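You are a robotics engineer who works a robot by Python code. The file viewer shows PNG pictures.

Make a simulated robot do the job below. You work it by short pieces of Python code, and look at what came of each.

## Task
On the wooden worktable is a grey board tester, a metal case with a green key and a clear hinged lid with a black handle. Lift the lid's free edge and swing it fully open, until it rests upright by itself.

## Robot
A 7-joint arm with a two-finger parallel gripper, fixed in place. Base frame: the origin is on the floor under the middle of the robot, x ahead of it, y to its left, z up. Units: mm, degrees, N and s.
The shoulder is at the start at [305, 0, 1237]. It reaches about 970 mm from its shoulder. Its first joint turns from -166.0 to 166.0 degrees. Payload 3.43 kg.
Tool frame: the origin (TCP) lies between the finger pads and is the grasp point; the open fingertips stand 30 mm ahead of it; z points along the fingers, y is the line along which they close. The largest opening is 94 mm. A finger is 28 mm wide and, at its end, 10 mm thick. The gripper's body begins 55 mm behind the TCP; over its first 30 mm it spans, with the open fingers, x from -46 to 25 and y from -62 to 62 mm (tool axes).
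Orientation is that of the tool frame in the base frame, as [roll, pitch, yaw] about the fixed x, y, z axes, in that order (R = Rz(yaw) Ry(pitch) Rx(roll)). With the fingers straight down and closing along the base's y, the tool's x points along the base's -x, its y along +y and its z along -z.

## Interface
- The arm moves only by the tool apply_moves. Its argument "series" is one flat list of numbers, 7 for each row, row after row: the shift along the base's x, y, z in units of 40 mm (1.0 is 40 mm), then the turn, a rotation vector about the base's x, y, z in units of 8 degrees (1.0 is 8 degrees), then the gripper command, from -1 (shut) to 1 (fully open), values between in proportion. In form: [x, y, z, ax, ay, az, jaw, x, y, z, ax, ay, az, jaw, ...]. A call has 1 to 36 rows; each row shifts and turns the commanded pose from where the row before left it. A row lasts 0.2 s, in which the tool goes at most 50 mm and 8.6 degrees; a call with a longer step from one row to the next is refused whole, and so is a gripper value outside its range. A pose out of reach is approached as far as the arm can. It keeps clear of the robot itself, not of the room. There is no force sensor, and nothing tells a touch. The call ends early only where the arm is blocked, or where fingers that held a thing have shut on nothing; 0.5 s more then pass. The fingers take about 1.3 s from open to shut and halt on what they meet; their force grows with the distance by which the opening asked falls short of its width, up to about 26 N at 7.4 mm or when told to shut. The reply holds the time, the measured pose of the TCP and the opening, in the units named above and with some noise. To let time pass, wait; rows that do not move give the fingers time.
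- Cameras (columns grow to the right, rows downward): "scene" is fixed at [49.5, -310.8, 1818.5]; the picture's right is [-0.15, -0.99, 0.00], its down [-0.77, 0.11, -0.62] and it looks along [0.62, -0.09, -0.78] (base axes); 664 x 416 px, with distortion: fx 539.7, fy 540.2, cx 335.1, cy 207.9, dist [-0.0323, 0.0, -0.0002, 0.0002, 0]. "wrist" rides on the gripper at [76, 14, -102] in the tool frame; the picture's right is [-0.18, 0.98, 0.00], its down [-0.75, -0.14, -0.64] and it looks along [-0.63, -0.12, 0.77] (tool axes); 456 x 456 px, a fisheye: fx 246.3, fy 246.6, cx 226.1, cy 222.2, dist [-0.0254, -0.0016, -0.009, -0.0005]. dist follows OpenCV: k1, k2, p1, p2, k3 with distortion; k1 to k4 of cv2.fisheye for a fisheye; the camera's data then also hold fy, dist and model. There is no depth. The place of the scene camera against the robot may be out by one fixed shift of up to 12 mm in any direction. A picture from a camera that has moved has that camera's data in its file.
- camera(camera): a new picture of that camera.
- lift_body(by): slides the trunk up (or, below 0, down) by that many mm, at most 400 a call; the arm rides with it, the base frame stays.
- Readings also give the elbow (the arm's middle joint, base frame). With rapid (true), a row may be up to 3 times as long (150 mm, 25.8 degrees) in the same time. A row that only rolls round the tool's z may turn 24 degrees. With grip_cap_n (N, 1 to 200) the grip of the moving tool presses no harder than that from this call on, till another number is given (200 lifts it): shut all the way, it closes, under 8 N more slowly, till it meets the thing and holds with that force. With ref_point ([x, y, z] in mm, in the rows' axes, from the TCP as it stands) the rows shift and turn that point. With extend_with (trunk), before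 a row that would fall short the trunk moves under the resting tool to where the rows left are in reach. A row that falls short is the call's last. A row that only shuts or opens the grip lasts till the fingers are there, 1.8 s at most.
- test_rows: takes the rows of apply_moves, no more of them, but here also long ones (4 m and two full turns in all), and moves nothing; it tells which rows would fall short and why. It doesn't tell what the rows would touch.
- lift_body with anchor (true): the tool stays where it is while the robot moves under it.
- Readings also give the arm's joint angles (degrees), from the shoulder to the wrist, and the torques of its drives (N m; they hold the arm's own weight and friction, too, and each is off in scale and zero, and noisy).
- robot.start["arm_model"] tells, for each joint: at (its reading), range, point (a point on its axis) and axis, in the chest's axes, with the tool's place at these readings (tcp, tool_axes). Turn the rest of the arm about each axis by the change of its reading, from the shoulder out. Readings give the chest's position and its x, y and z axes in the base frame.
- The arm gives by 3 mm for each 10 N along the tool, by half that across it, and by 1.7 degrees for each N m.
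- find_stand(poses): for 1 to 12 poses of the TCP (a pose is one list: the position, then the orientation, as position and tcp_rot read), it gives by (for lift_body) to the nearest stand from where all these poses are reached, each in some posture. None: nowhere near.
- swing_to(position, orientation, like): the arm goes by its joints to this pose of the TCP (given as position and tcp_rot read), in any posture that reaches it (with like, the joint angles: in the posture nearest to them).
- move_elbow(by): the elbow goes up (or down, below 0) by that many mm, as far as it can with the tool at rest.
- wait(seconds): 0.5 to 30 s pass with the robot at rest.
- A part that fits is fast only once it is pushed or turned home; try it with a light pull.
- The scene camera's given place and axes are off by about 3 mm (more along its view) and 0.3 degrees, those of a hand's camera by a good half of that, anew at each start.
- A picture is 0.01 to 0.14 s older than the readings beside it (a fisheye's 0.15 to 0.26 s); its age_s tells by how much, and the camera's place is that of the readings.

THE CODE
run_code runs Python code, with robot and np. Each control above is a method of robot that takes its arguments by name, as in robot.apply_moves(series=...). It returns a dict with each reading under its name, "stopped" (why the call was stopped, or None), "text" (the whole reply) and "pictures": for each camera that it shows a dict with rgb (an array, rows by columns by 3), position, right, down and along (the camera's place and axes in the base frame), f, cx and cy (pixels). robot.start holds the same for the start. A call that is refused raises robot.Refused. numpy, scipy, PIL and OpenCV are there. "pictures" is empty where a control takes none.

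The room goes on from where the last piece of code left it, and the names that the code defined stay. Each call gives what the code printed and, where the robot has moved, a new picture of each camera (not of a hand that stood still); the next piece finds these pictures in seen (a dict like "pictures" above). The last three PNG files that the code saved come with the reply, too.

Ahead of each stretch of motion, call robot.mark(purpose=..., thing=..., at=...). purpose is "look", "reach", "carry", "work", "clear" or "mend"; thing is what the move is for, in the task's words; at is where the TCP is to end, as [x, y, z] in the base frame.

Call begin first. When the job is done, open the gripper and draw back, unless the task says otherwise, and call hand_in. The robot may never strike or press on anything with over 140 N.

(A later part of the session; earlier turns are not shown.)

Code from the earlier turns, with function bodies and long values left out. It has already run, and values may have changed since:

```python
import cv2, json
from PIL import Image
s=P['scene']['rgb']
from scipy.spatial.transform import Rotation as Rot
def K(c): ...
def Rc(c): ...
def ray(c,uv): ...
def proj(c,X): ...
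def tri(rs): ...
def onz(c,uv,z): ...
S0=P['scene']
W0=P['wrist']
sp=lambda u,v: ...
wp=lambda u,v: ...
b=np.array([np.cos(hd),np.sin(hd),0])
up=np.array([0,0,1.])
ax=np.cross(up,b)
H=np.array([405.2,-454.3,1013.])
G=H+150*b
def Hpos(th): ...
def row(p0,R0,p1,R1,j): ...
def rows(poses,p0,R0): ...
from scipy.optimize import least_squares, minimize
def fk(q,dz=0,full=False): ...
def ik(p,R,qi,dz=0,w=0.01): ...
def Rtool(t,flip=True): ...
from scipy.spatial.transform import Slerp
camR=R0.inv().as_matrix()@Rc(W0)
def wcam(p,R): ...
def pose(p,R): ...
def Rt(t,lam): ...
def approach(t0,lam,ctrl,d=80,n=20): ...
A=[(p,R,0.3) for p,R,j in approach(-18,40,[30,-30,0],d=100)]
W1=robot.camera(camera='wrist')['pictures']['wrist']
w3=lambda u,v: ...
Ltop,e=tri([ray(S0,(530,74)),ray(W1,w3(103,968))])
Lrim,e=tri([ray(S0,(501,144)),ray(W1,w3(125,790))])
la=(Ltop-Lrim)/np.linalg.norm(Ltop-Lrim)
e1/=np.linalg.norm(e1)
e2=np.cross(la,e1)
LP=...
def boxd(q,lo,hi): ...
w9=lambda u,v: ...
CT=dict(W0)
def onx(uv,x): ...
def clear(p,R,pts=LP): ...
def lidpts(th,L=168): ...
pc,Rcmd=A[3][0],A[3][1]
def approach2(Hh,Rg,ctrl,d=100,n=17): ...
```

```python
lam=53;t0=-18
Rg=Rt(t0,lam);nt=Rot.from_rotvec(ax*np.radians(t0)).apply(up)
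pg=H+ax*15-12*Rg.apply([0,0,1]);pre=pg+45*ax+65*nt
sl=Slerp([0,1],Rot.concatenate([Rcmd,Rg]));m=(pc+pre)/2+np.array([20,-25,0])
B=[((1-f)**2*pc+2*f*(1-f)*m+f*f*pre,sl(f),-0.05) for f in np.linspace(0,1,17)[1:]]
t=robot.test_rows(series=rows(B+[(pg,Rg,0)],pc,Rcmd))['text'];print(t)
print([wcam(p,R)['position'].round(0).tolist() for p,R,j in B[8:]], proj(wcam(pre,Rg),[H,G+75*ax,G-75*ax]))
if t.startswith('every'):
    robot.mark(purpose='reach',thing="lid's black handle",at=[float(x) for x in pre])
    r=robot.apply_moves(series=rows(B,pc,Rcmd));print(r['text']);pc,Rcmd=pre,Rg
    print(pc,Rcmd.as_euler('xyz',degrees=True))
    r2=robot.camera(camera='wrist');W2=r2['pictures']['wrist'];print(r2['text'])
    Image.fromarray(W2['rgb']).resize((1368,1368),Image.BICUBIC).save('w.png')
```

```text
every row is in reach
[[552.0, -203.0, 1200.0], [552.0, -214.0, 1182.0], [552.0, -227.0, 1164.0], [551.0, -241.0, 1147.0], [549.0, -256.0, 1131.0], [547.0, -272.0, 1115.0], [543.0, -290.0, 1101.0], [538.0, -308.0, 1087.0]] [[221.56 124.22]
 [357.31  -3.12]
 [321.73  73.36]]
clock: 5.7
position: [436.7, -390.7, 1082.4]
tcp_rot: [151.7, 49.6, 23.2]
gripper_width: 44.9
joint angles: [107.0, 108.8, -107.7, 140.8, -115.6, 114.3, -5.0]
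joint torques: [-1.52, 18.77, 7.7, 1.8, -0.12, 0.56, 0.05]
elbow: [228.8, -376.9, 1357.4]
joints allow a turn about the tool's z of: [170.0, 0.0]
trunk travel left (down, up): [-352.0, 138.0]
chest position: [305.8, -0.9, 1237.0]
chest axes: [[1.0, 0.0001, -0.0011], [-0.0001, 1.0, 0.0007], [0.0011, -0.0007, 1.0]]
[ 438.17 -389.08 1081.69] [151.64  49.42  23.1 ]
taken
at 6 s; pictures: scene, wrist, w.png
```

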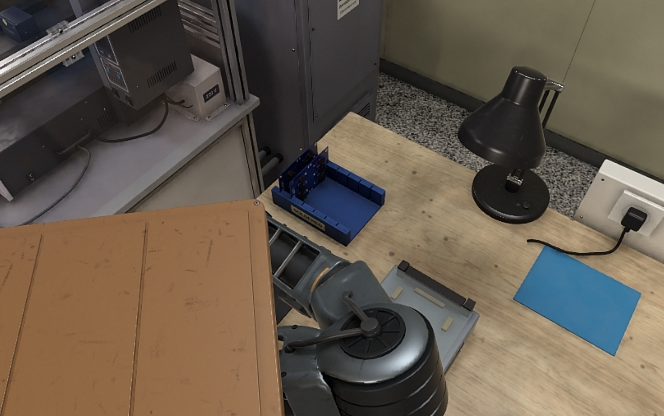

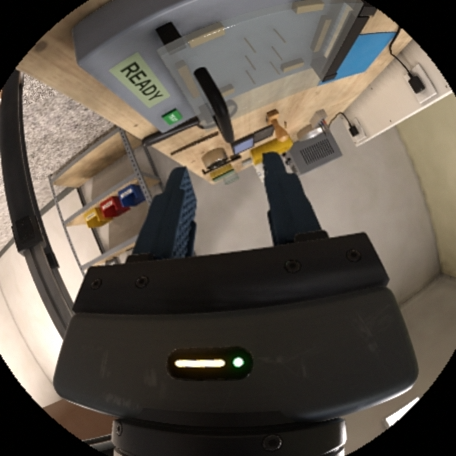

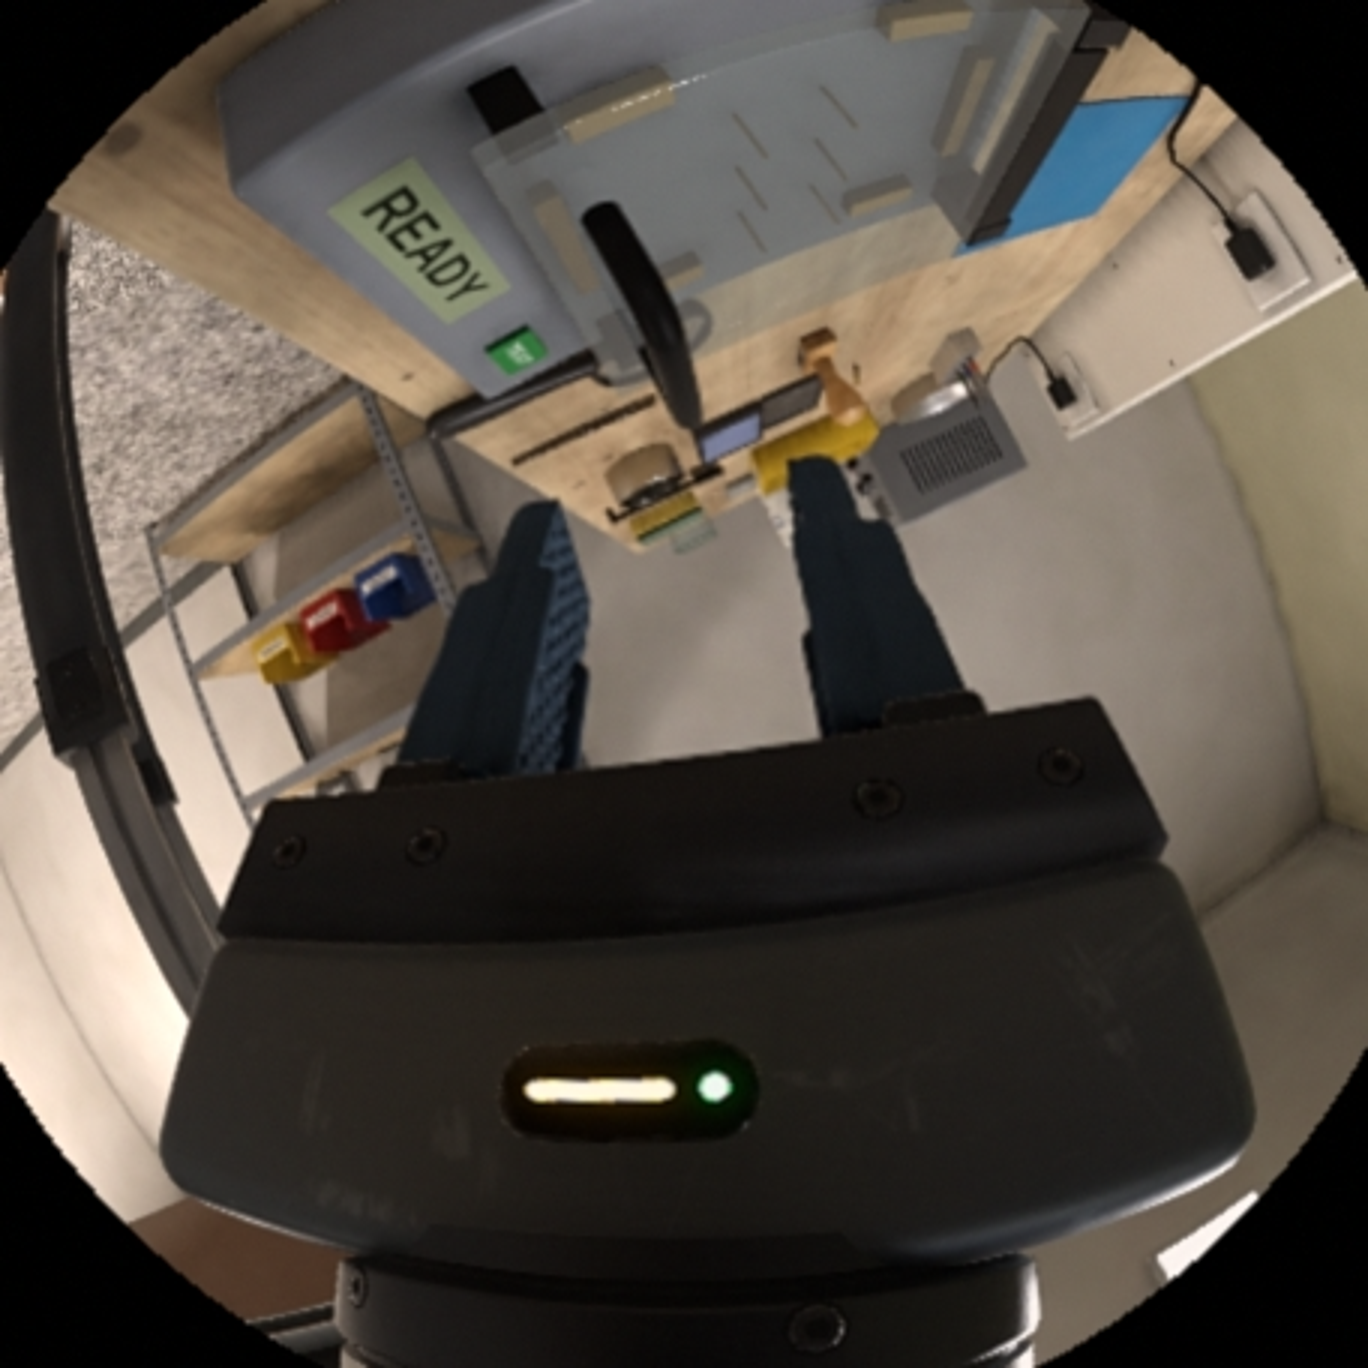

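```python
ims=[robot.camera(camera='wrist')['pictures']['wrist'] for _ in range(4)]
print([i['position'] for i in ims],W2['position'])
W2['rgb']=np.mean([i['rgb'].astype(float) for i in ims+[W2]],0).astype(np.uint8)
def gam(a,g=.65): return (255*(a/255.)**g).astype(np.uint8)
Image.fromarray(gam(W2['rgb'][0:160,100:260])).resize((1280,1280),Image.BICUBIC).save('w.png')
Image.fromarray(gam(W2['rgb'][0:110,270:400])).resize((1300,1100),Image.BICUBIC).save('w2.png')
```

```text
[array([ 535.4, -309.1, 1088. ]), array([ 535.4, -309.1, 1088. ]), array([ 535.4, -309.1, 1088. ]), array([ 535.4, -309.1, 1088. ])] [ 535.4 -309.1 1088. ]
at 6 s; pictures: w.png, w2.png
```

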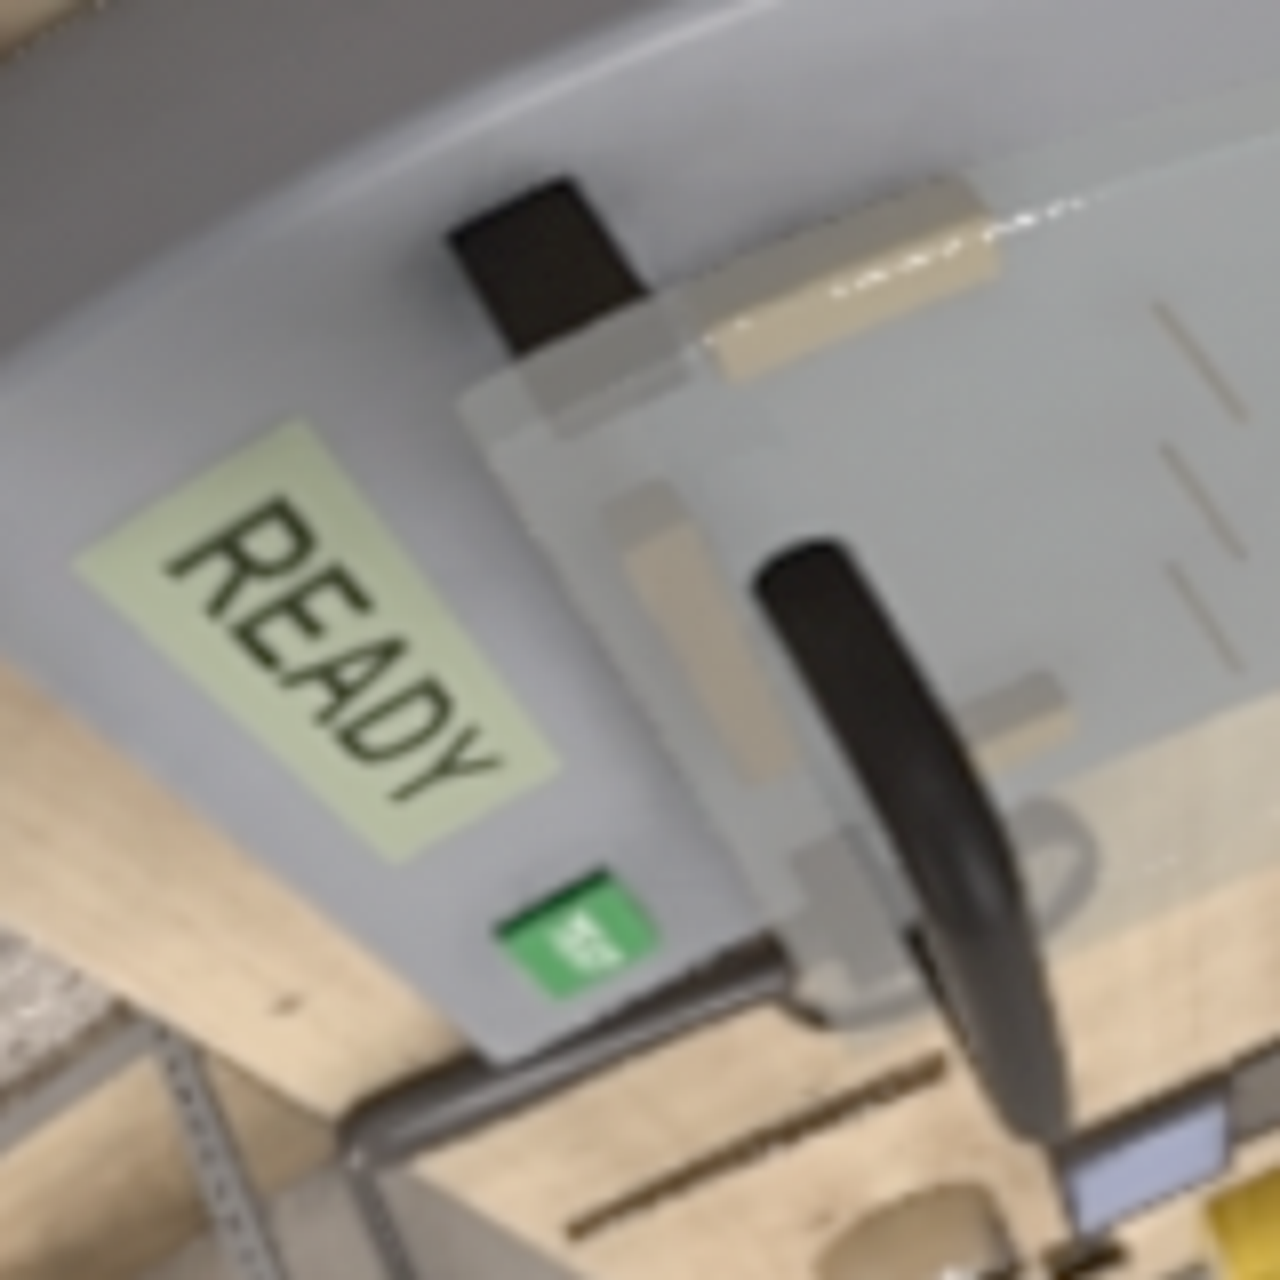

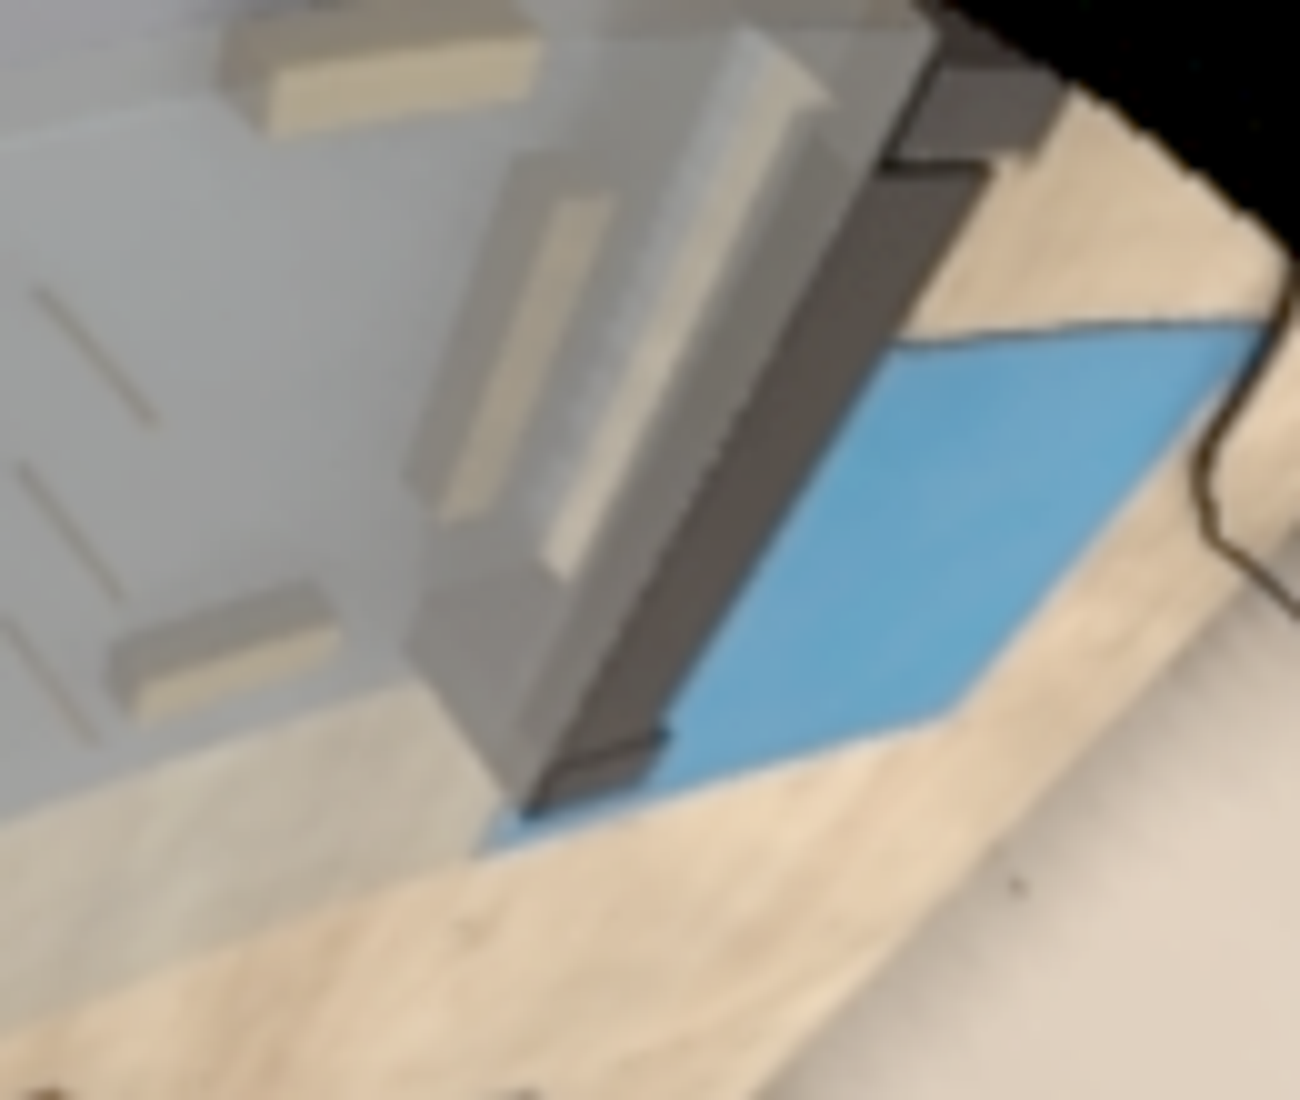

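```python
w8=lambda u,v:(100+(u+.5)/8-.5,(v+.5)/8-.5)
w10=lambda u,v:(270+(u+.5)/10-.5,(v+.5)/10-.5)
init=dict(x=405,y=-454,hd=-44.6,zc=947,hw=88,bf=-65,br=162,l0=-57,l1=-33,la0=66,la1=-12,kb=-44,ka=-54,kz=953,zl=977,hs=45,zb=1013,hb=150,ha=68,hz=982,gb=108,ga=52,gz=955,grb=134,lb=-20,lw=78)
names=list(init)
def model(v):
    return {'topFL':(v['bf'],v['hw'],v['zc']),'topFR':(v['bf'],-v['hw'],v['zc']),'topRL':(v['br'],v['hw'],v['zc']),'topRR':(v['br'],-v['hw'],v['zc']),
    'labFL':(v['l0'],v['la0'],v['zc']+.5),'labRL':(v['l1'],v['la0'],v['zc']+.5),'labFR':(v['l0'],v['la1'],v['zc']+.5),'labRR':(v['l1'],v['la1'],v['zc']+.5),
    'key':(v['kb'],v['ka'],v['kz']),'footL':(0,v['hs'],v['zl']),'footR':(0,-v['hs'],v['zl']),'hbL':(v['hb'],v['ha'],v['hz']),'hbR':(v['hb'],-v['ha'],v['hz']),
    'gL':(v['gb'],v['ga'],v['gz']),'gR':(v['gb'],-v['ga'],v['gz']),'gB':(v['grb'],0,v['gz']),'lidL':(v['lb'],v['lw'],v['zl']),'lidR':(v['lb'],-v['lw'],v['zl'])}
obs={'S0':{k:sp(*x) for k,x in dict(topFL=(141,700),topRL=(572,150),topRR=(1077,444),labFL=(232,712),labRL=(279,649),labFR=(473,877),labRR=(516,808),key=(619,923),footL=(403,563),footR=(682,742),hbL=(622,148),hbR=(1021,380),gL=(583,314),gR=(887,499),gB=(779,341)).items()},
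'W0':{k:wp(*x) for k,x in dict(topFL=(797,42),topRL=(487,682),labFL=(708,58),labRL=(678,124),footL=(527,198),hbL=(397,658),gL=(445,505),gR=(248,432),gB=(320,537)).items()},
'W1':{k:w9(*x) for k,x in dict(topFL=(798,120),topFR=(182,272),topRL=(857,1040),labFL=(691,184),labRL=(691,283),labFR=(397,247),labRR=(399,339),key=(264,334),footL=(546,463),hbL=(718,1067),hbR=(285,1070),gL=(677,860),gR=(342,876),gB=(518,962),lidR=(140,488)).items()},
'W2':{**{k:w8(*x) for k,x in dict(topFR=(497,1070),labFL=(72,565),labRL=(299,416),labFR=(397,864),labRR=(563,766),key=(582,940),footL=(803,570),lidL=(486,452),lidR=(848,1058)).items()},
      **{k:w10(*x) for k,x in dict(hbL=(985,108),hbR=(603,772),gL=(400,85),gR=(236,668),gB=(527,365)).items()},'topFL':w3(231,188)}}
barobs={'S0':[sp(470,541),sp(550,590),sp(640,648)],'W1':[w9(240,560),w9(390,527)],'W0':[wp(400,187)],'W2':[w8(1012,1020),w8(1030,1090)]}
cams=dict(S0=S0,W0=W0,W1=W1,W2=W2)
def adj(c,e):
    c=dict(c);R=Rc(c);c['position']=c['position']+R@e[:3];m=R@Rot.from_rotvec(np.radians(e[3:])).as_matrix();c['right'],c['down'],c['along']=m.T;return c
def frame(v):
    h=np.radians(v['hd']);bb=np.array([np.cos(h),np.sin(h),0]);aa=np.cross(up,bb)
    return lambda q:np.array([v['x'],v['y'],0])+q[0]*bb+q[1]*aa+q[2]*up
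def res(x,show=False):
    v=dict(zip(names,x));es=x[len(names):len(names)+6];ew=x[len(names)+6:];F=frame(v);m=model(v);out=[]
    for k,c in cams.items():
        c=adj(c,es if k=='S0' else ew)
        for n,uv in obs[k].items():
            d=proj(c,F(m[n]))[0]-uv;out+=list(d/.5)
            if show and np.abs(d).max()>.8: print(k,n,d)
        for uv in barobs[k]:
            o,d=ray(c,uv);a0=F((0,0,v['zb']));aa=F((0,1,v['zb']))-a0;n=np.cross(d,aa);n/=np.linalg.norm(n)
            out.append((a0-o)@n/np.linalg.norm(a0-o)*c['f']/.5)
            if show: print(k,'bar',round((a0-o)@n,2))
    return np.r_[out,es[:3]/6,es[3:]/.3,ew[:3]/1.5,ew[3:]/.2]
sol=least_squares(res,np.r_[list(init.values()),np.zeros(12)],loss='soft_l1');res(sol.x,True)
V=dict(zip(names,sol.x));sd=np.sqrt(np.diag(np.linalg.inv(sol.jac.T@sol.jac)))
print({k:(round(float(x),1),round(float(e),1)) for (k,x),e in zip(V.items(),sd)},sol.x[len(names):])
ES,EW=sol.x[-12:-6],sol.x[-6:];F=frame(V)
c=adj(S0,ES);O=F((0,0,0));bb=F((1,0,0))-O;aa=F((0,1,0))-O
for uv in [(403,563),(403,535),(407,518),(420,513),(440,523),(470,541),(640,648),(665,665),(683,686),(690,710),(682,742)]:
    o,d=ray(c,sp(*uv));X=o+d*((O-o)@bb)/(d@bb);print(uv,round((X-O)@aa,1),round(X[2],1))
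```

```text
S0 bar 0.25
S0 bar -0.43
S0 bar -0.56
W0 topFL [-0.11  0.95]
W0 labFL [0.86 0.78]
W0 bar -0.3
W1 lidR [-0.06 -0.87]
W1 bar -0.35
W1 bar 0.37
W2 topFR [ 1.35 -0.01]
W2 footL [-1.56 -0.04]
W2 lidR [1.09 0.13]
W2 topFL [0.08 2.38]
W2 bar 0.08
W2 bar 0.48
{'x': (405.9, 1.2), 'y': (-452.1, 1.3), 'hd': (-45.3, 0.2), 'zc': (953.2, 1.9), 'hw': (88.9, 0.6), 'bf': (-66.5, 0.8), 'br': (160.6, 1.1), 'l0': (-54.5, 0.6), 'l1': (-30.8, 0.6), 'la0': (64.3, 0.7), 'la1': (-15.7, 0.7), 'kb': (-42.5, 0.8), 'ka': (-55.1, 0.9), 'kz': (957.1, 2.0), 'zl': (983.7, 1.9), 'hs': (44.5, 0.7), 'zb': (1019.3, 2.6), 'hb': (151.4, 1.0), 'ha': (67.6, 0.6), 'hz': (984.0, 2.0), 'gb': (107.5, 0.8), 'ga': (51.9, 0.5), 'gz': (962.3, 2.0), 'grb': (134.5, 1.0), 'lb': (-17.3, 0.6), 'lw': (79.3, 0.7)} [-1.36  0.11 -1.71  0.17  0.1   0.53 -2.52 -0.7  -1.48 -0.03  0.1  -0.15]
(403, 563) 45.4 980.8
(403, 535) 46.2 997.2
(407, 518) 45.5 1008.5
(420, 513) 41.6 1016.1
(440, 523) 35.2 1017.8
(470, 541) 25.5 1018.7
(640, 648) -27.9 1020.7
(665, 665) -35.6 1020.3
(683, 686) -41.7 1015.3
(690, 710) -45.3 1004.6
(682, 742) -45.5 983.7
at 6 s; pictures: none, as the robot has not moved
```

```python
obs['W2'].pop('topFL',None)
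def res2(x,show=False):
    n0=len(names);v=dict(zip(names,x));es=x[n0:n0+6];ew=x[n0+6:n0+12];e0=x[n0+12:n0+18];e1_=x[n0+18:];F=frame(v);m=model(v);out=[]
    for k,c in cams.items():
        c=adj(c,{'S0':es,'W0':ew+e0,'W1':ew+e1_,'W2':ew}[k])
        for n,uv in obs[k].items():
            d=proj(c,F(m[n]))[0]-uv;out+=list(d/(.9 if n.startswith('top') else .5))
            if show and np.abs(d).max()>.8: print(k,n,d)
        for uv in barobs[k]:
            o,d=ray(c,uv);a0=F((0,0,v['zb']));aa=F((0,1,v['zb']))-a0;n=np.cross(d,aa);n/=np.linalg.norm(n)
            out.append((a0-o)@n/np.linalg.norm(a0-o)*c['f']/.5)
    sg=np.array([1.2,1.2,1.2,.15,.15,.15])
    return np.r_[out,es[:3]/6,es[3:]/.3,ew[:3]/[.5,1.3,1.5],ew[3:]/.18,e0/sg,e1_/sg]
sol=least_squares(res2,np.r_[list(V.values()),np.zeros(24)],loss='soft_l1');res2(sol.x,True)
V=dict(zip(names,sol.x));sd=np.sqrt(np.diag(np.linalg.inv(sol.jac.T@sol.jac)))
print({k:(round(float(x),1),round(float(e),1)) for (k,x),e in zip(V.items(),sd)},sol.x[len(names):])
n0=len(names);ES,EW=sol.x[n0:n0+6],sol.x[n0+6:n0+12];F=frame(V)
O=F((0,0,0));bb=F((1,0,0))-O;aa=F((0,1,0))-O
c=adj(W2,EW)
for n,uv in [('blk FL',w10(940,66)),('blk RL',w10(1068,78)),('blk FR',w10(893,152)),('blk RR',w10(1035,155)),('spine F',w10(878,172)),('spine R',w10(990,170))]:
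    X=onz(c,uv,V['hz']);print(n,round((X-O)@bb,1),round((X-O)@aa,1))
c=adj(S0,ES)
for n,uv in [('blk F',sp(978,395)),('blk F',sp(1022,418)),('blk R',sp(1012,346)),('blk R',sp(1056,374)),('spine R',sp(662,153)),('spine R',sp(997,355)),('spine F',sp(632,188)),('spine F',sp(966,393))]:
    X=onz(c,uv,V['hz']);print(n,round((X-O)@bb,1),round((X-O)@aa,1))
cs=adj(S0,ES);cw=adj(W1,EW+sol.x[n0+18:])
print(tri([ray(cs,(530,74)),ray(cw,w3(103,968))]),tri([ray(cs,(501,144)),ray(cw,w3(125,790))]))
```

```text
W2 topFR [0.92 0.23]
W2 footL [-1.54 -0.03]
W2 lidR [ 1.16 -0.04]
{'x': (406.7, 1.4), 'y': (-452.9, 1.5), 'hd': (-45.3, 0.2), 'zc': (955.5, 1.7), 'hw': (88.7, 0.9), 'bf': (-67.5, 1.1), 'br': (160.9, 1.4), 'l0': (-54.7, 0.6), 'l1': (-31.0, 0.6), 'la0': (64.9, 0.7), 'la1': (-15.3, 0.7), 'kb': (-42.8, 0.8), 'ka': (-55.0, 1.0), 'kz': (959.3, 1.8), 'zl': (985.6, 1.6), 'hs': (44.8, 0.6), 'zb': (1020.9, 2.4), 'hb': (151.7, 1.1), 'ha': (67.8, 0.6), 'hz': (985.9, 1.8), 'gb': (107.7, 0.8), 'ga': (52.0, 0.5), 'gz': (964.1, 1.9), 'grb': (134.8, 1.0), 'lb': (-17.3, 0.6), 'lw': (79.7, 0.8)} [-1.89 -0.86 -3.11  0.24  0.17  0.52 -0.47  0.41 -2.56 -0.18  0.09 -0.2
 -0.63  0.29  0.05 -0.08 -0.16 -0.03 -0.79  0.08 -0.01 -0.02 -0.13  0.03]
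blk FL 143.2 73.8
blk RL 160.9 72.5
blk FR 142.8 60.5
blk RR 162.5 59.2
spine F 142.2 57.3
spine R 157.3 56.7
blk F 140.4 -59.9
blk F 141.3 -73.7
blk R 160.6 -60.3
blk R 159.9 -75.0
spine R 157.2 57.4
spine R 155.3 -58.2
spine F 141.1 58.2
spine F 138.9 -56.8
(array([ 634.45, -682.56, 1341.14]), [3.4, 3.4]) (array([ 606.38, -656.51, 1228.04]), [0.6, 0.6])
at 6 s; pictures: none, as the robot has not moved
```

```python
hd=np.radians(-45.3);b=np.array([np.cos(hd),np.sin(hd),0]);ax=np.cross(up,b)
H=np.array([406.7,-452.9,1019.5]);G=H+151.3*b-43.5*up
LP=LP+[-1,-1.5,2]
hp=[(v,0) for v in np.linspace(33,33,1)]+[(33+12*np.sin(a),-12*(1-np.cos(a))) for a in np.linspace(0,np.pi/2,8)]+[(45,-z) for z in np.linspace(12,35,8)]
def postpts(th): return G+Rot.from_rotvec(ax*np.radians(th)).apply(np.array([H-G+ax*a+up*z for a,z in hp]))
def fingerd(p,R,pts,gap):
    q=R.inv().apply(pts-p);q[:,1]=np.abs(q[:,1])-gap/2
    return min(boxd(q,[-14,0,-55],[14,18,2]),boxd(q,[-11,0,0],[11,11,15]),boxd(q,[-7,0,0],[7,10,30]))
for c_,e_ in ((10,8),(12,8),(12,11),(15,8)):
  for t1 in (25,32,39):
    o=[]
    for th in (100,110):
        R=Rt(t1,lam);p=Hpos(th)+ax*c_-e_*R.apply([0,0,1])
        o+=[clear(p,R)[:2],clear(p,R,lidpts(th,169)+Rot.from_rotvec(ax*np.radians(th)).apply(up)*4).min(),round(fingerd(p,R,postpts(th),20)-5,1),'|']
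    T=lambda th,t:(Hpos(th)+ax*c_-e_*Rt(t,lam).apply([0,0,1]),Rt(t,lam),0)
    ps=[T(th,t0+(t1-t0)*th/108) for th in np.linspace(0,108,19)]
    print(c_,e_,t1,*o,min(clear(p,R).min() for p,R,j in ps),robot.test_rows(series=rows(ps,pc,Rcmd))['text'][:110])
```

```text
10 8 25 [14. 19.] 9.0 3.5 | [17. 23.] 3.0 2.5 | 12.0 every row is in reach
10 8 32 [13. 20.] 14.0 4.0 | [12. 25.] 7.0 3.2 | 12.0 every row is in reach
10 8 39 [ 9. 21.] 19.0 4.4 | [ 8. 28.] 12.0 3.8 | 7.0 every row is in reach
12 8 25 [15. 20.] 9.0 2.4 | [18. 24.] 2.0 1.4 | 12.0 every row is in reach
12 8 32 [14. 21.] 14.0 3.1 | [13. 26.] 7.0 2.1 | 13.0 every row is in reach
12 8 39 [10. 22.] 18.0 3.5 | [ 9. 29.] 12.0 2.8 | 8.0 every row is in reach
12 11 25 [14. 20.] 11.0 2.4 | [17. 24.] 4.0 1.4 | 11.0 every row is in reach
12 11 32 [13. 21.] 16.0 3.1 | [13. 26.] 9.0 2.1 | 13.0 every row is in reach
12 11 39 [10. 22.] 20.0 3.5 | [ 9. 29.] 13.0 2.8 | 8.0 would fall short: row 12, 13 (row 12: the arm would meet the robot's body; short by 7.0 mm and 1.0 degrees; an
15 8 25 [16. 22.] 9.0 0.9 | [19. 26.] 3.0 -0.4 | 13.0 every row is in reach
15 8 32 [15. 23.] 14.0 1.5 | [15. 28.] 7.0 0.5 | 15.0 every row is in reach
15 8 39 [12. 24.] 19.0 2.2 | [10. 31.] 12.0 1.2 | 10.0 every row is in reach
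at 6 s; pictures: scene, wrist
```

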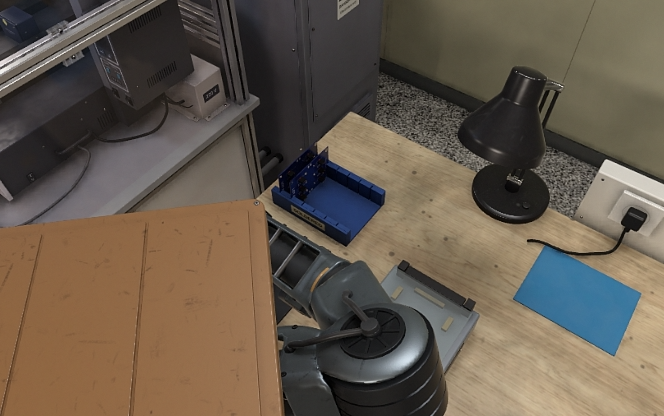

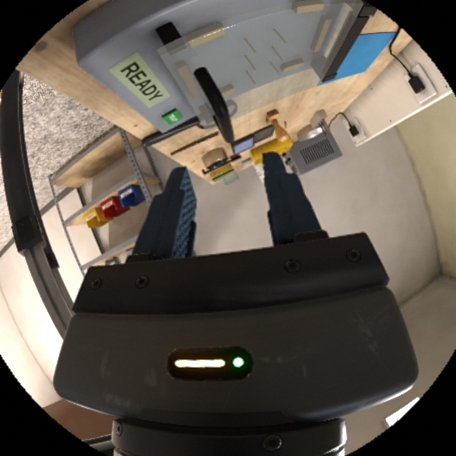

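```python
c_,e_=12,8
def T(th,t,j): return (Hpos(th)+ax*c_-e_*Rt(t,lam).apply([0,0,1]),Rt(t,lam),j)
pc=np.array(r['position'])
pg,Rg,_=T(0,t0,0);sl=Slerp([0,1],Rot.concatenate([Rcmd,Rg]))
C=[(pc+(pg-pc)*f,sl(f),-0.4) for f in (.2,.45,.7,.88,1)]
robot.mark(purpose='reach',thing="lid's black handle",at=[float(x) for x in pg])
r=robot.apply_moves(series=rows(C,pc,Rcmd));print(r['text']);pc,Rcmd=pg,Rg;print(pc,Rcmd.as_euler('xyz',degrees=True))
W3=robot.camera(camera='wrist')['pictures']['wrist']
def overlay(Wc,th,name='w.png'):
    im=np.array(Image.fromarray(gam(Wc['rgb'])).resize((1368,1368),Image.BICUBIC));c=adj(Wc,EW);Rr=Rot.from_rotvec(ax*np.radians(th))
    pts=[H-G+s_*ax*a+up*z for a,z in hp for s_ in(1,-1)]+[H-G+ax*a for a in np.linspace(-30,30,7)]+[-b*168.6+ax*a+up*9 for a in np.linspace(-79.7,79.7,9)]+[-b*u+ax*79.7+up*9 for u in np.linspace(20,160,8)]
    for u,v in proj(c,G+Rr.apply(pts)): cv2.circle(im,(int(u*3+1),int(v*3+1)),3,(255,0,0),-1)
    for u,v in proj(c,[F(x) for k,x in model(V).items() if k[:3] in('top','lab','key','hbL','hbR')]): cv2.circle(im,(int(u*3+1),int(v*3+1)),3,(0,0,255),-1)
    Image.fromarray(im).save(name)
overlay(W3,0)
```

```text
clock: 7.1
position: [417.9, -436.6, 1024.0]
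tcp_rot: [151.6, 49.5, 22.4]
gripper_width: 28.1
joint angles: [107.5, 108.0, -119.0, 134.5, -125.0, 105.4, -6.4]
joint torques: [-0.99, 19.79, 7.43, 2.49, -0.28, 0.46, 0.08]
elbow: [222.0, -383.3, 1343.6]
joints allow a turn about the tool's z of: [180.0, -20.0]
trunk travel left (down, up): [-352.0, 138.0]
chest position: [305.7, -1.0, 1234.1]
chest axes: [[1.0, 0.0001, -0.0011], [-0.0001, 1.0, 0.0008], [0.0011, -0.0008, 1.0]]
[ 418.72 -438.91 1024.08] [151.64  49.42  22.4 ]
at 7 s; pictures: scene, wrist, w.png
```

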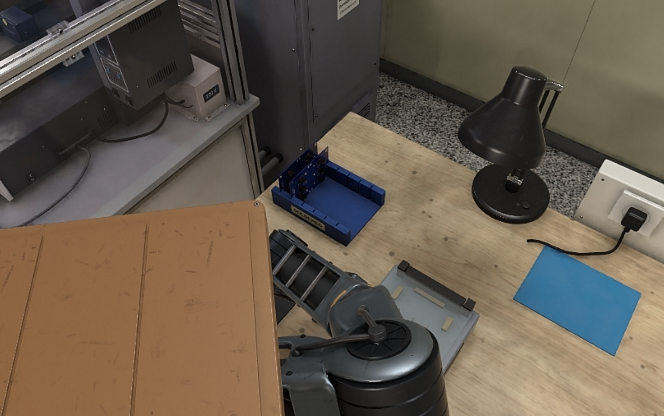

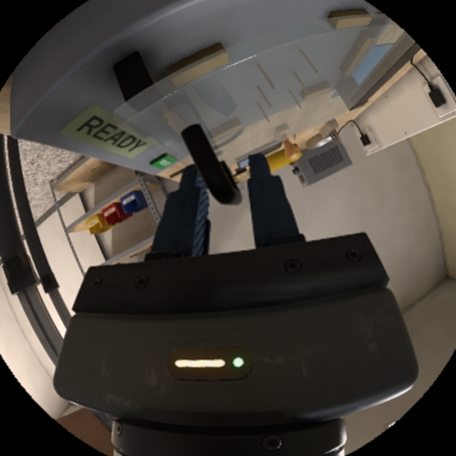

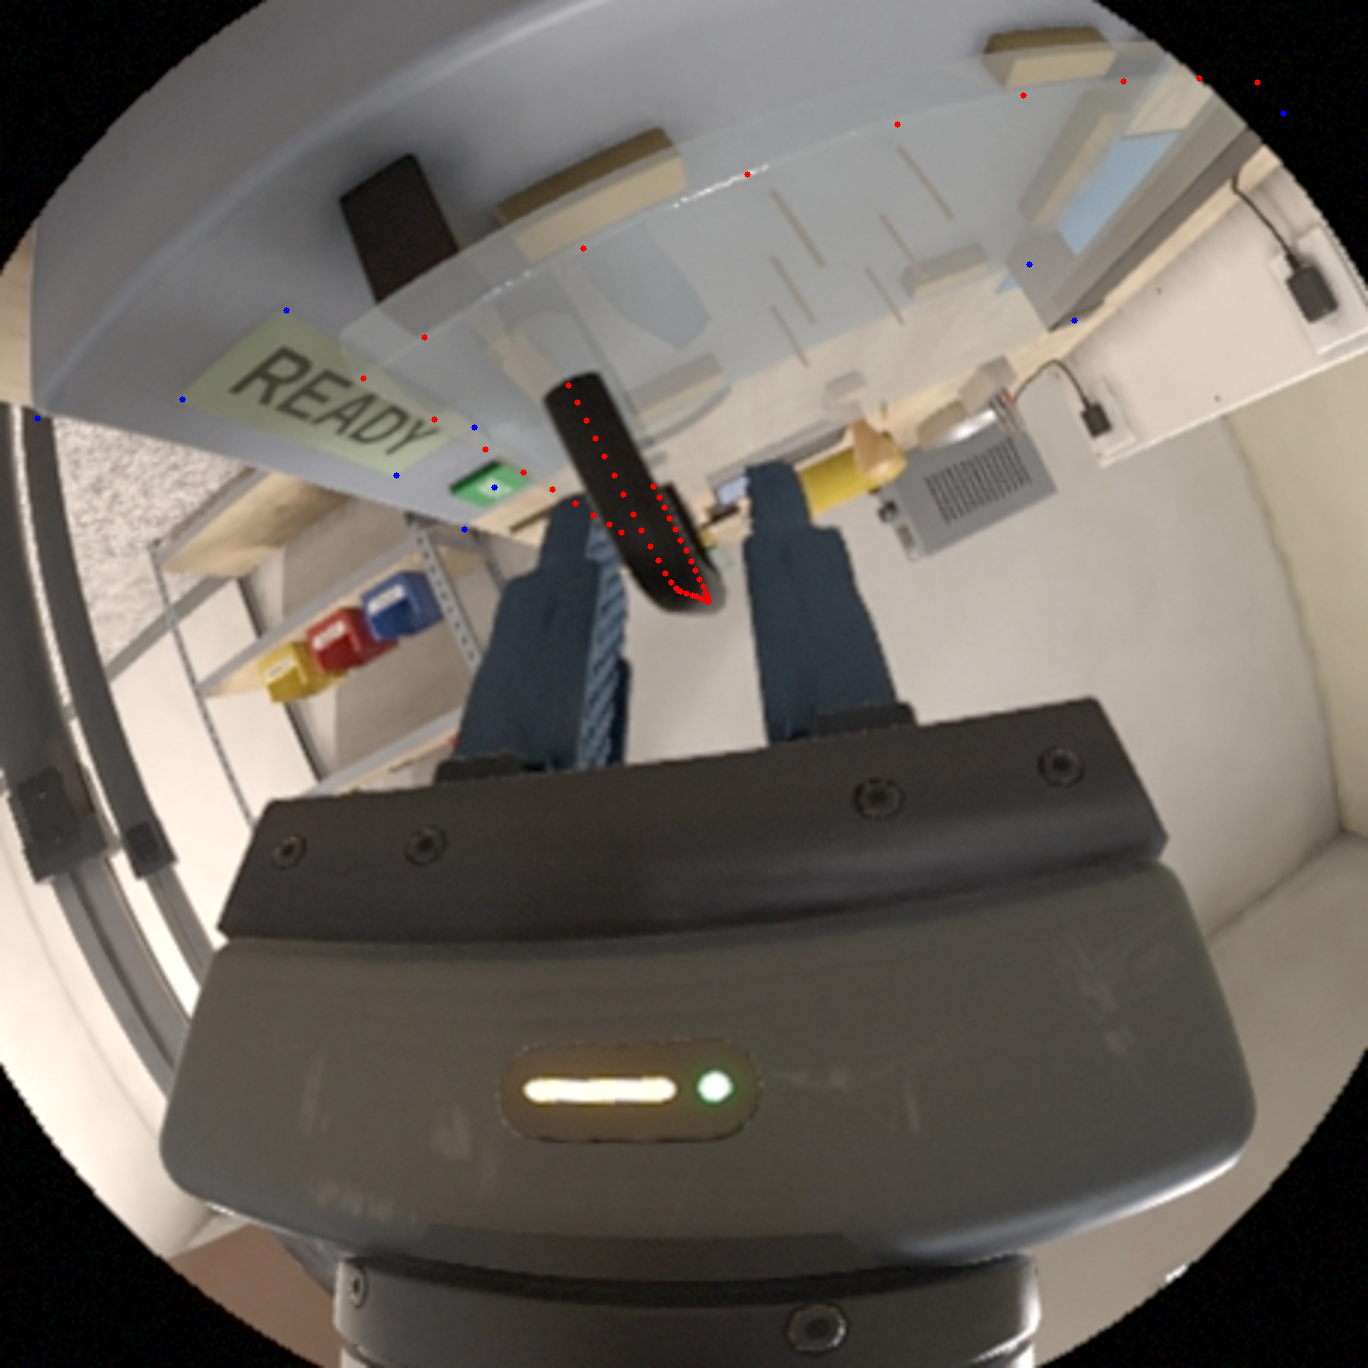

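```python
H=np.array([406.4,-452.6,1017.5]);G=H+151.3*b-42.5*up
pc=np.array(r['position']);pg,Rg,_=T(0,t0,0)
robot.mark(purpose='reach',thing="lid's black handle",at=[float(x) for x in pg])
r=robot.apply_moves(series=rows([(pg,Rg,-1),(pg,Rg,-1)],pc,Rcmd),grip_cap_n=12);print(r['text']);pc,Rcmd=pg,Rg;print(pc)
W4=robot.camera(camera='wrist')['pictures']['wrist'];overlay(W4,0)
tilt=lambda th:t0+(32-t0)*th/105
ps=[T(th,tilt(th),-1) for th in np.arange(5,116,5)]
print(robot.test_rows(series=rows(ps,pc,Rcmd))['text'],[clear(p,R).min() for p,R,j in ps])
```

```text
clock: 8.4
position: [417.6, -439.2, 1023.1]
tcp_rot: [151.8, 49.5, 22.5]
gripper_width: 14.4
joint angles: [107.4, 107.9, -119.1, 134.0, -125.0, 105.0, -6.7]
joint torques: [-1.31, 20.54, 8.1, 2.57, -0.21, 0.53, 0.11]
elbow: [220.6, -382.7, 1342.1]
joints allow a turn about the tool's z of: [180.0, -20.0]
trunk travel left (down, up): [-352.0, 138.0]
chest position: [305.7, -1.1, 1234.1]
chest axes: [[1.0, 0.0, -0.001], [0.0, 1.0, 0.0008], [0.001, -0.0008, 1.0]]
[ 418.42 -438.61 1022.08]
every row is in reach [np.float64(220.0), np.float64(206.0), np.float64(192.0), np.float64(177.0), np.float64(163.0), np.float64(147.0), np.float64(132.0), np.float64(117.0), np.float64(101.0), np.float64(86.0), np.float64(72.0), np.float64(57.0), np.float64(45.0), np.float64(34.0), np.float64(25.0), np.float64(20.0), np.float64(19.0), np.float64(18.0), np.float64(17.0), np.float64(15.0), np.float64(14.0), np.float64(12.0), np.float64(14.0)]
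at 8 s; pictures: scene, wrist, w.png
```

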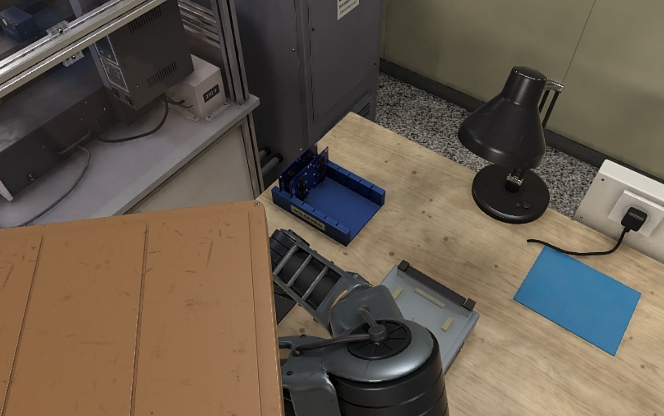

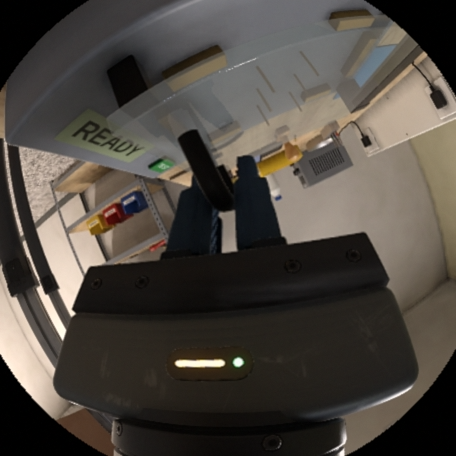

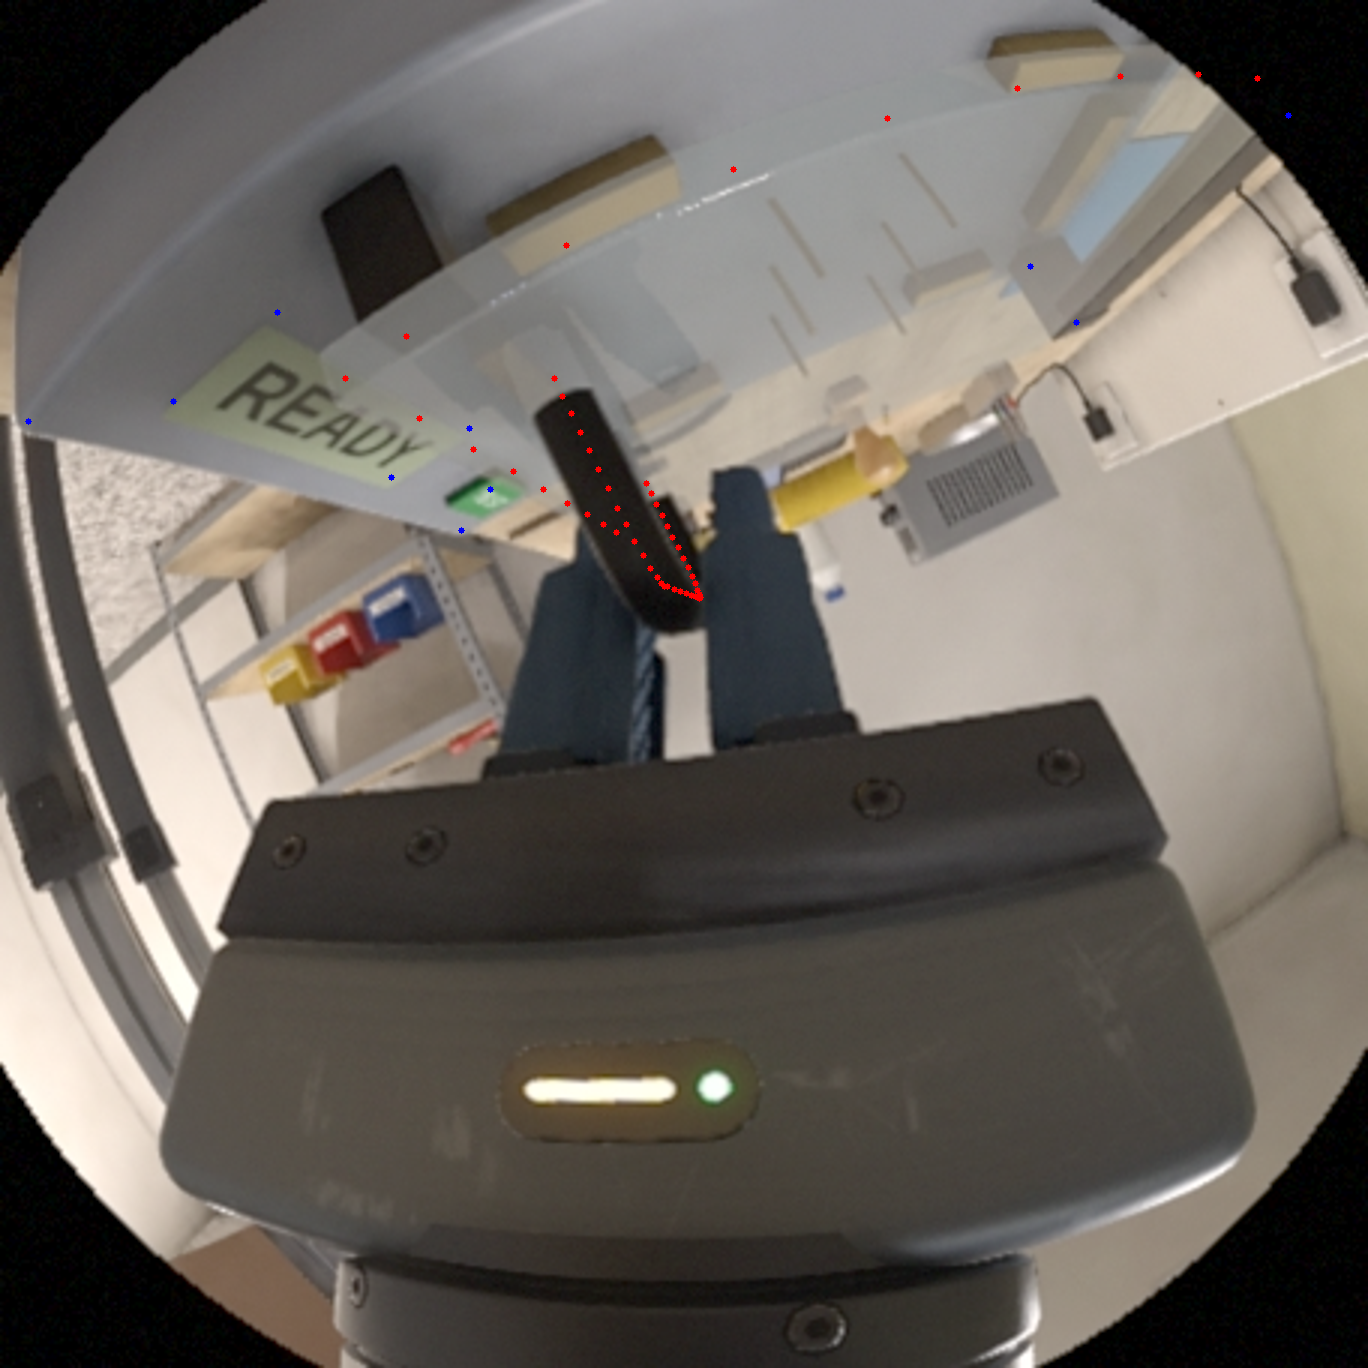

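```python
def avgcam(name,n=6):
    ims=[robot.camera(camera=name)['pictures'][name] for _ in range(n)];c=dict(ims[-1]);c['rgb']=np.mean([i['rgb'].astype(float) for i in ims],0);return c
W4=avgcam('wrist')
a=np.hstack([gam(W3['rgb'][110:270,160:290],.45),gam(W4['rgb'][110:270,160:290],.45)])
Image.fromarray(a).resize((1560,960),Image.BICUBIC).save('w.png')
for uv in [(635,700),(712,700),(585,700),(762,700)]: print(onx(w3(*uv),14))
for Wc,a_,b_ in [(W2,w8(752,590),w8(850,545)),(W3,w3(544,400),w3(600,375))]:
    o,d1=ray(Wc,a_);o,d2=ray(Wc,b_);print(np.linalg.norm(d1-d2)*np.linalg.norm(F((0,45,985))-o))
```

```text
[ 14.    -3.4  -32.09]
[ 14.     6.55 -34.09]
[ 14.   -10.23 -30.74]
[ 14.    12.74 -35.36]
9.39012632181564
9.123837356967334
at 8 s; pictures: w.png
```

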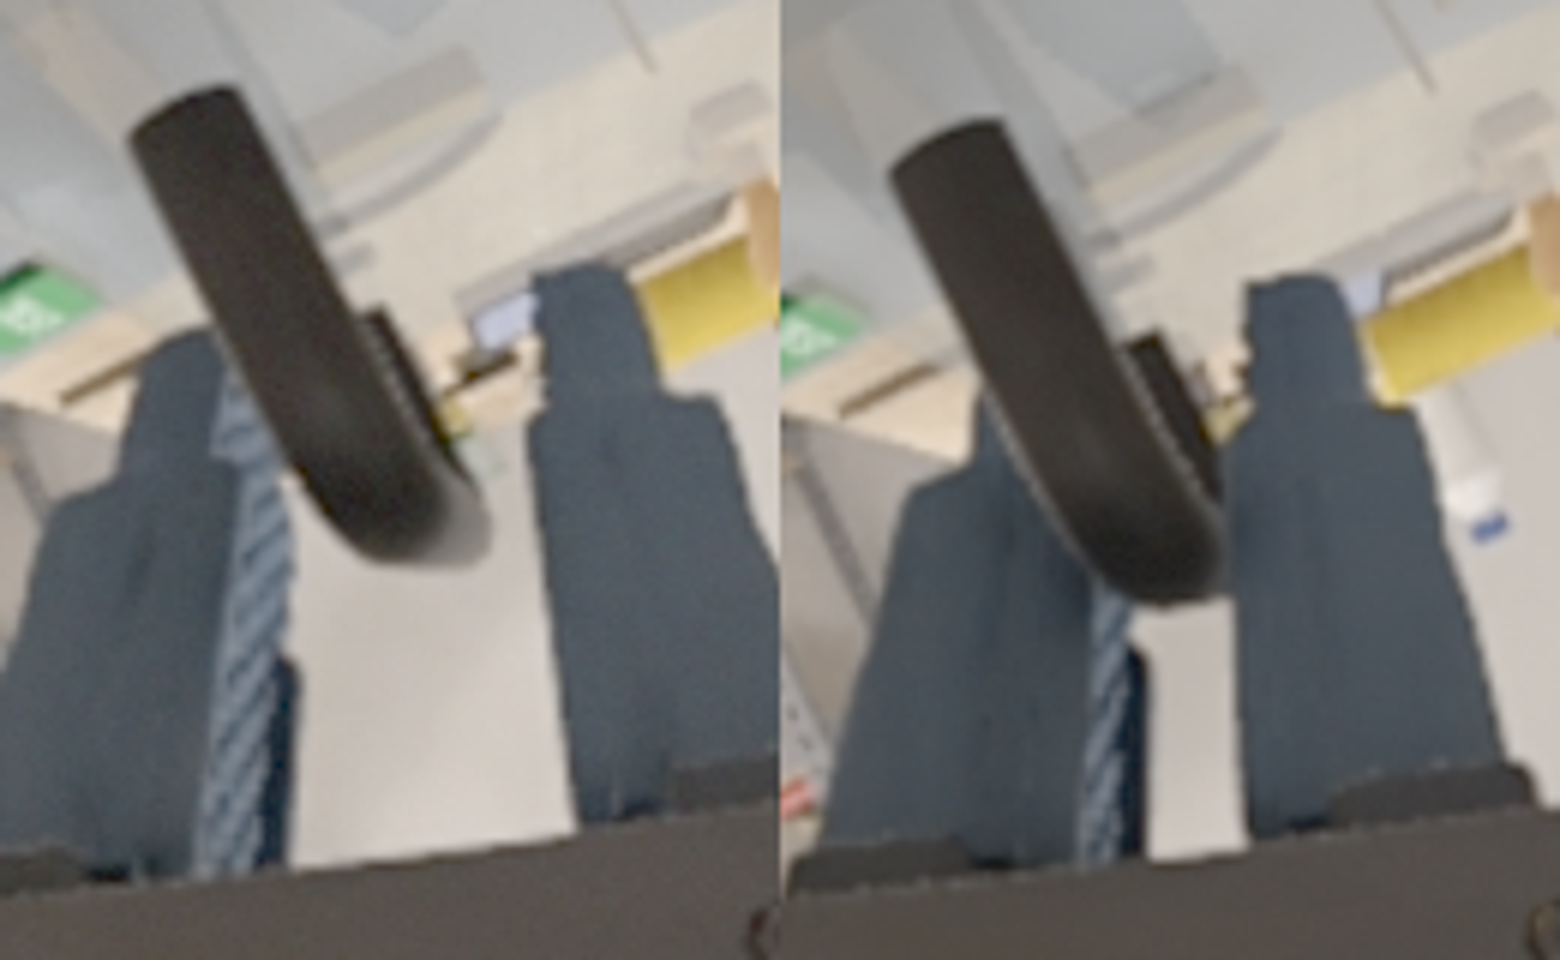

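```python
ths=[2,5,9,14,19,24,29,34,39,44,49,54,59,63,66]
ps=[T(th,tilt(th),-1) for th in ths]
robot.mark(purpose='work',thing='clear hinged lid',at=[float(x) for x in ps[-1][0]])
r=robot.apply_moves(series=rows(ps,pc,Rcmd));print(r['stopped'],r['text']);pc,Rcmd=ps[-1][:2];print(pc,Rcmd.as_euler('xyz',degrees=True))
W5=avgcam('wrist',3);overlay(W5,66)
S5=avgcam('scene',3);Image.fromarray(S5['rgb'][50:416,280:600].astype(np.uint8)).resize((1120,1281),Image.BICUBIC).save('s.png')
```

```text
None clock: 11.8
position: [512.4, -532.2, 1140.1]
tcp_rot: [-158.3, 50.9, 61.8]
gripper_width: 14.3
joint angles: [95.0, 110.9, -107.8, 98.8, -103.7, 114.0, -55.7]
joint torques: [-2.02, 18.86, 7.65, 0.59, 0.27, -1.14, 0.17]
elbow: [309.3, -382.5, 1370.1]
joints allow a turn about the tool's z of: [220.0, 0.0]
trunk travel left (down, up): [-352.0, 138.0]
chest position: [306.9, -1.7, 1236.8]
chest axes: [[1.0, 0.0, -0.001], [0.0, 1.0, 0.0007], [0.001, -0.0007, 1.0]]
[ 510.7  -531.86 1135.19] [-158.36   50.97   61.83]
at 12 s; pictures: scene, wrist, w.png, s.png
```

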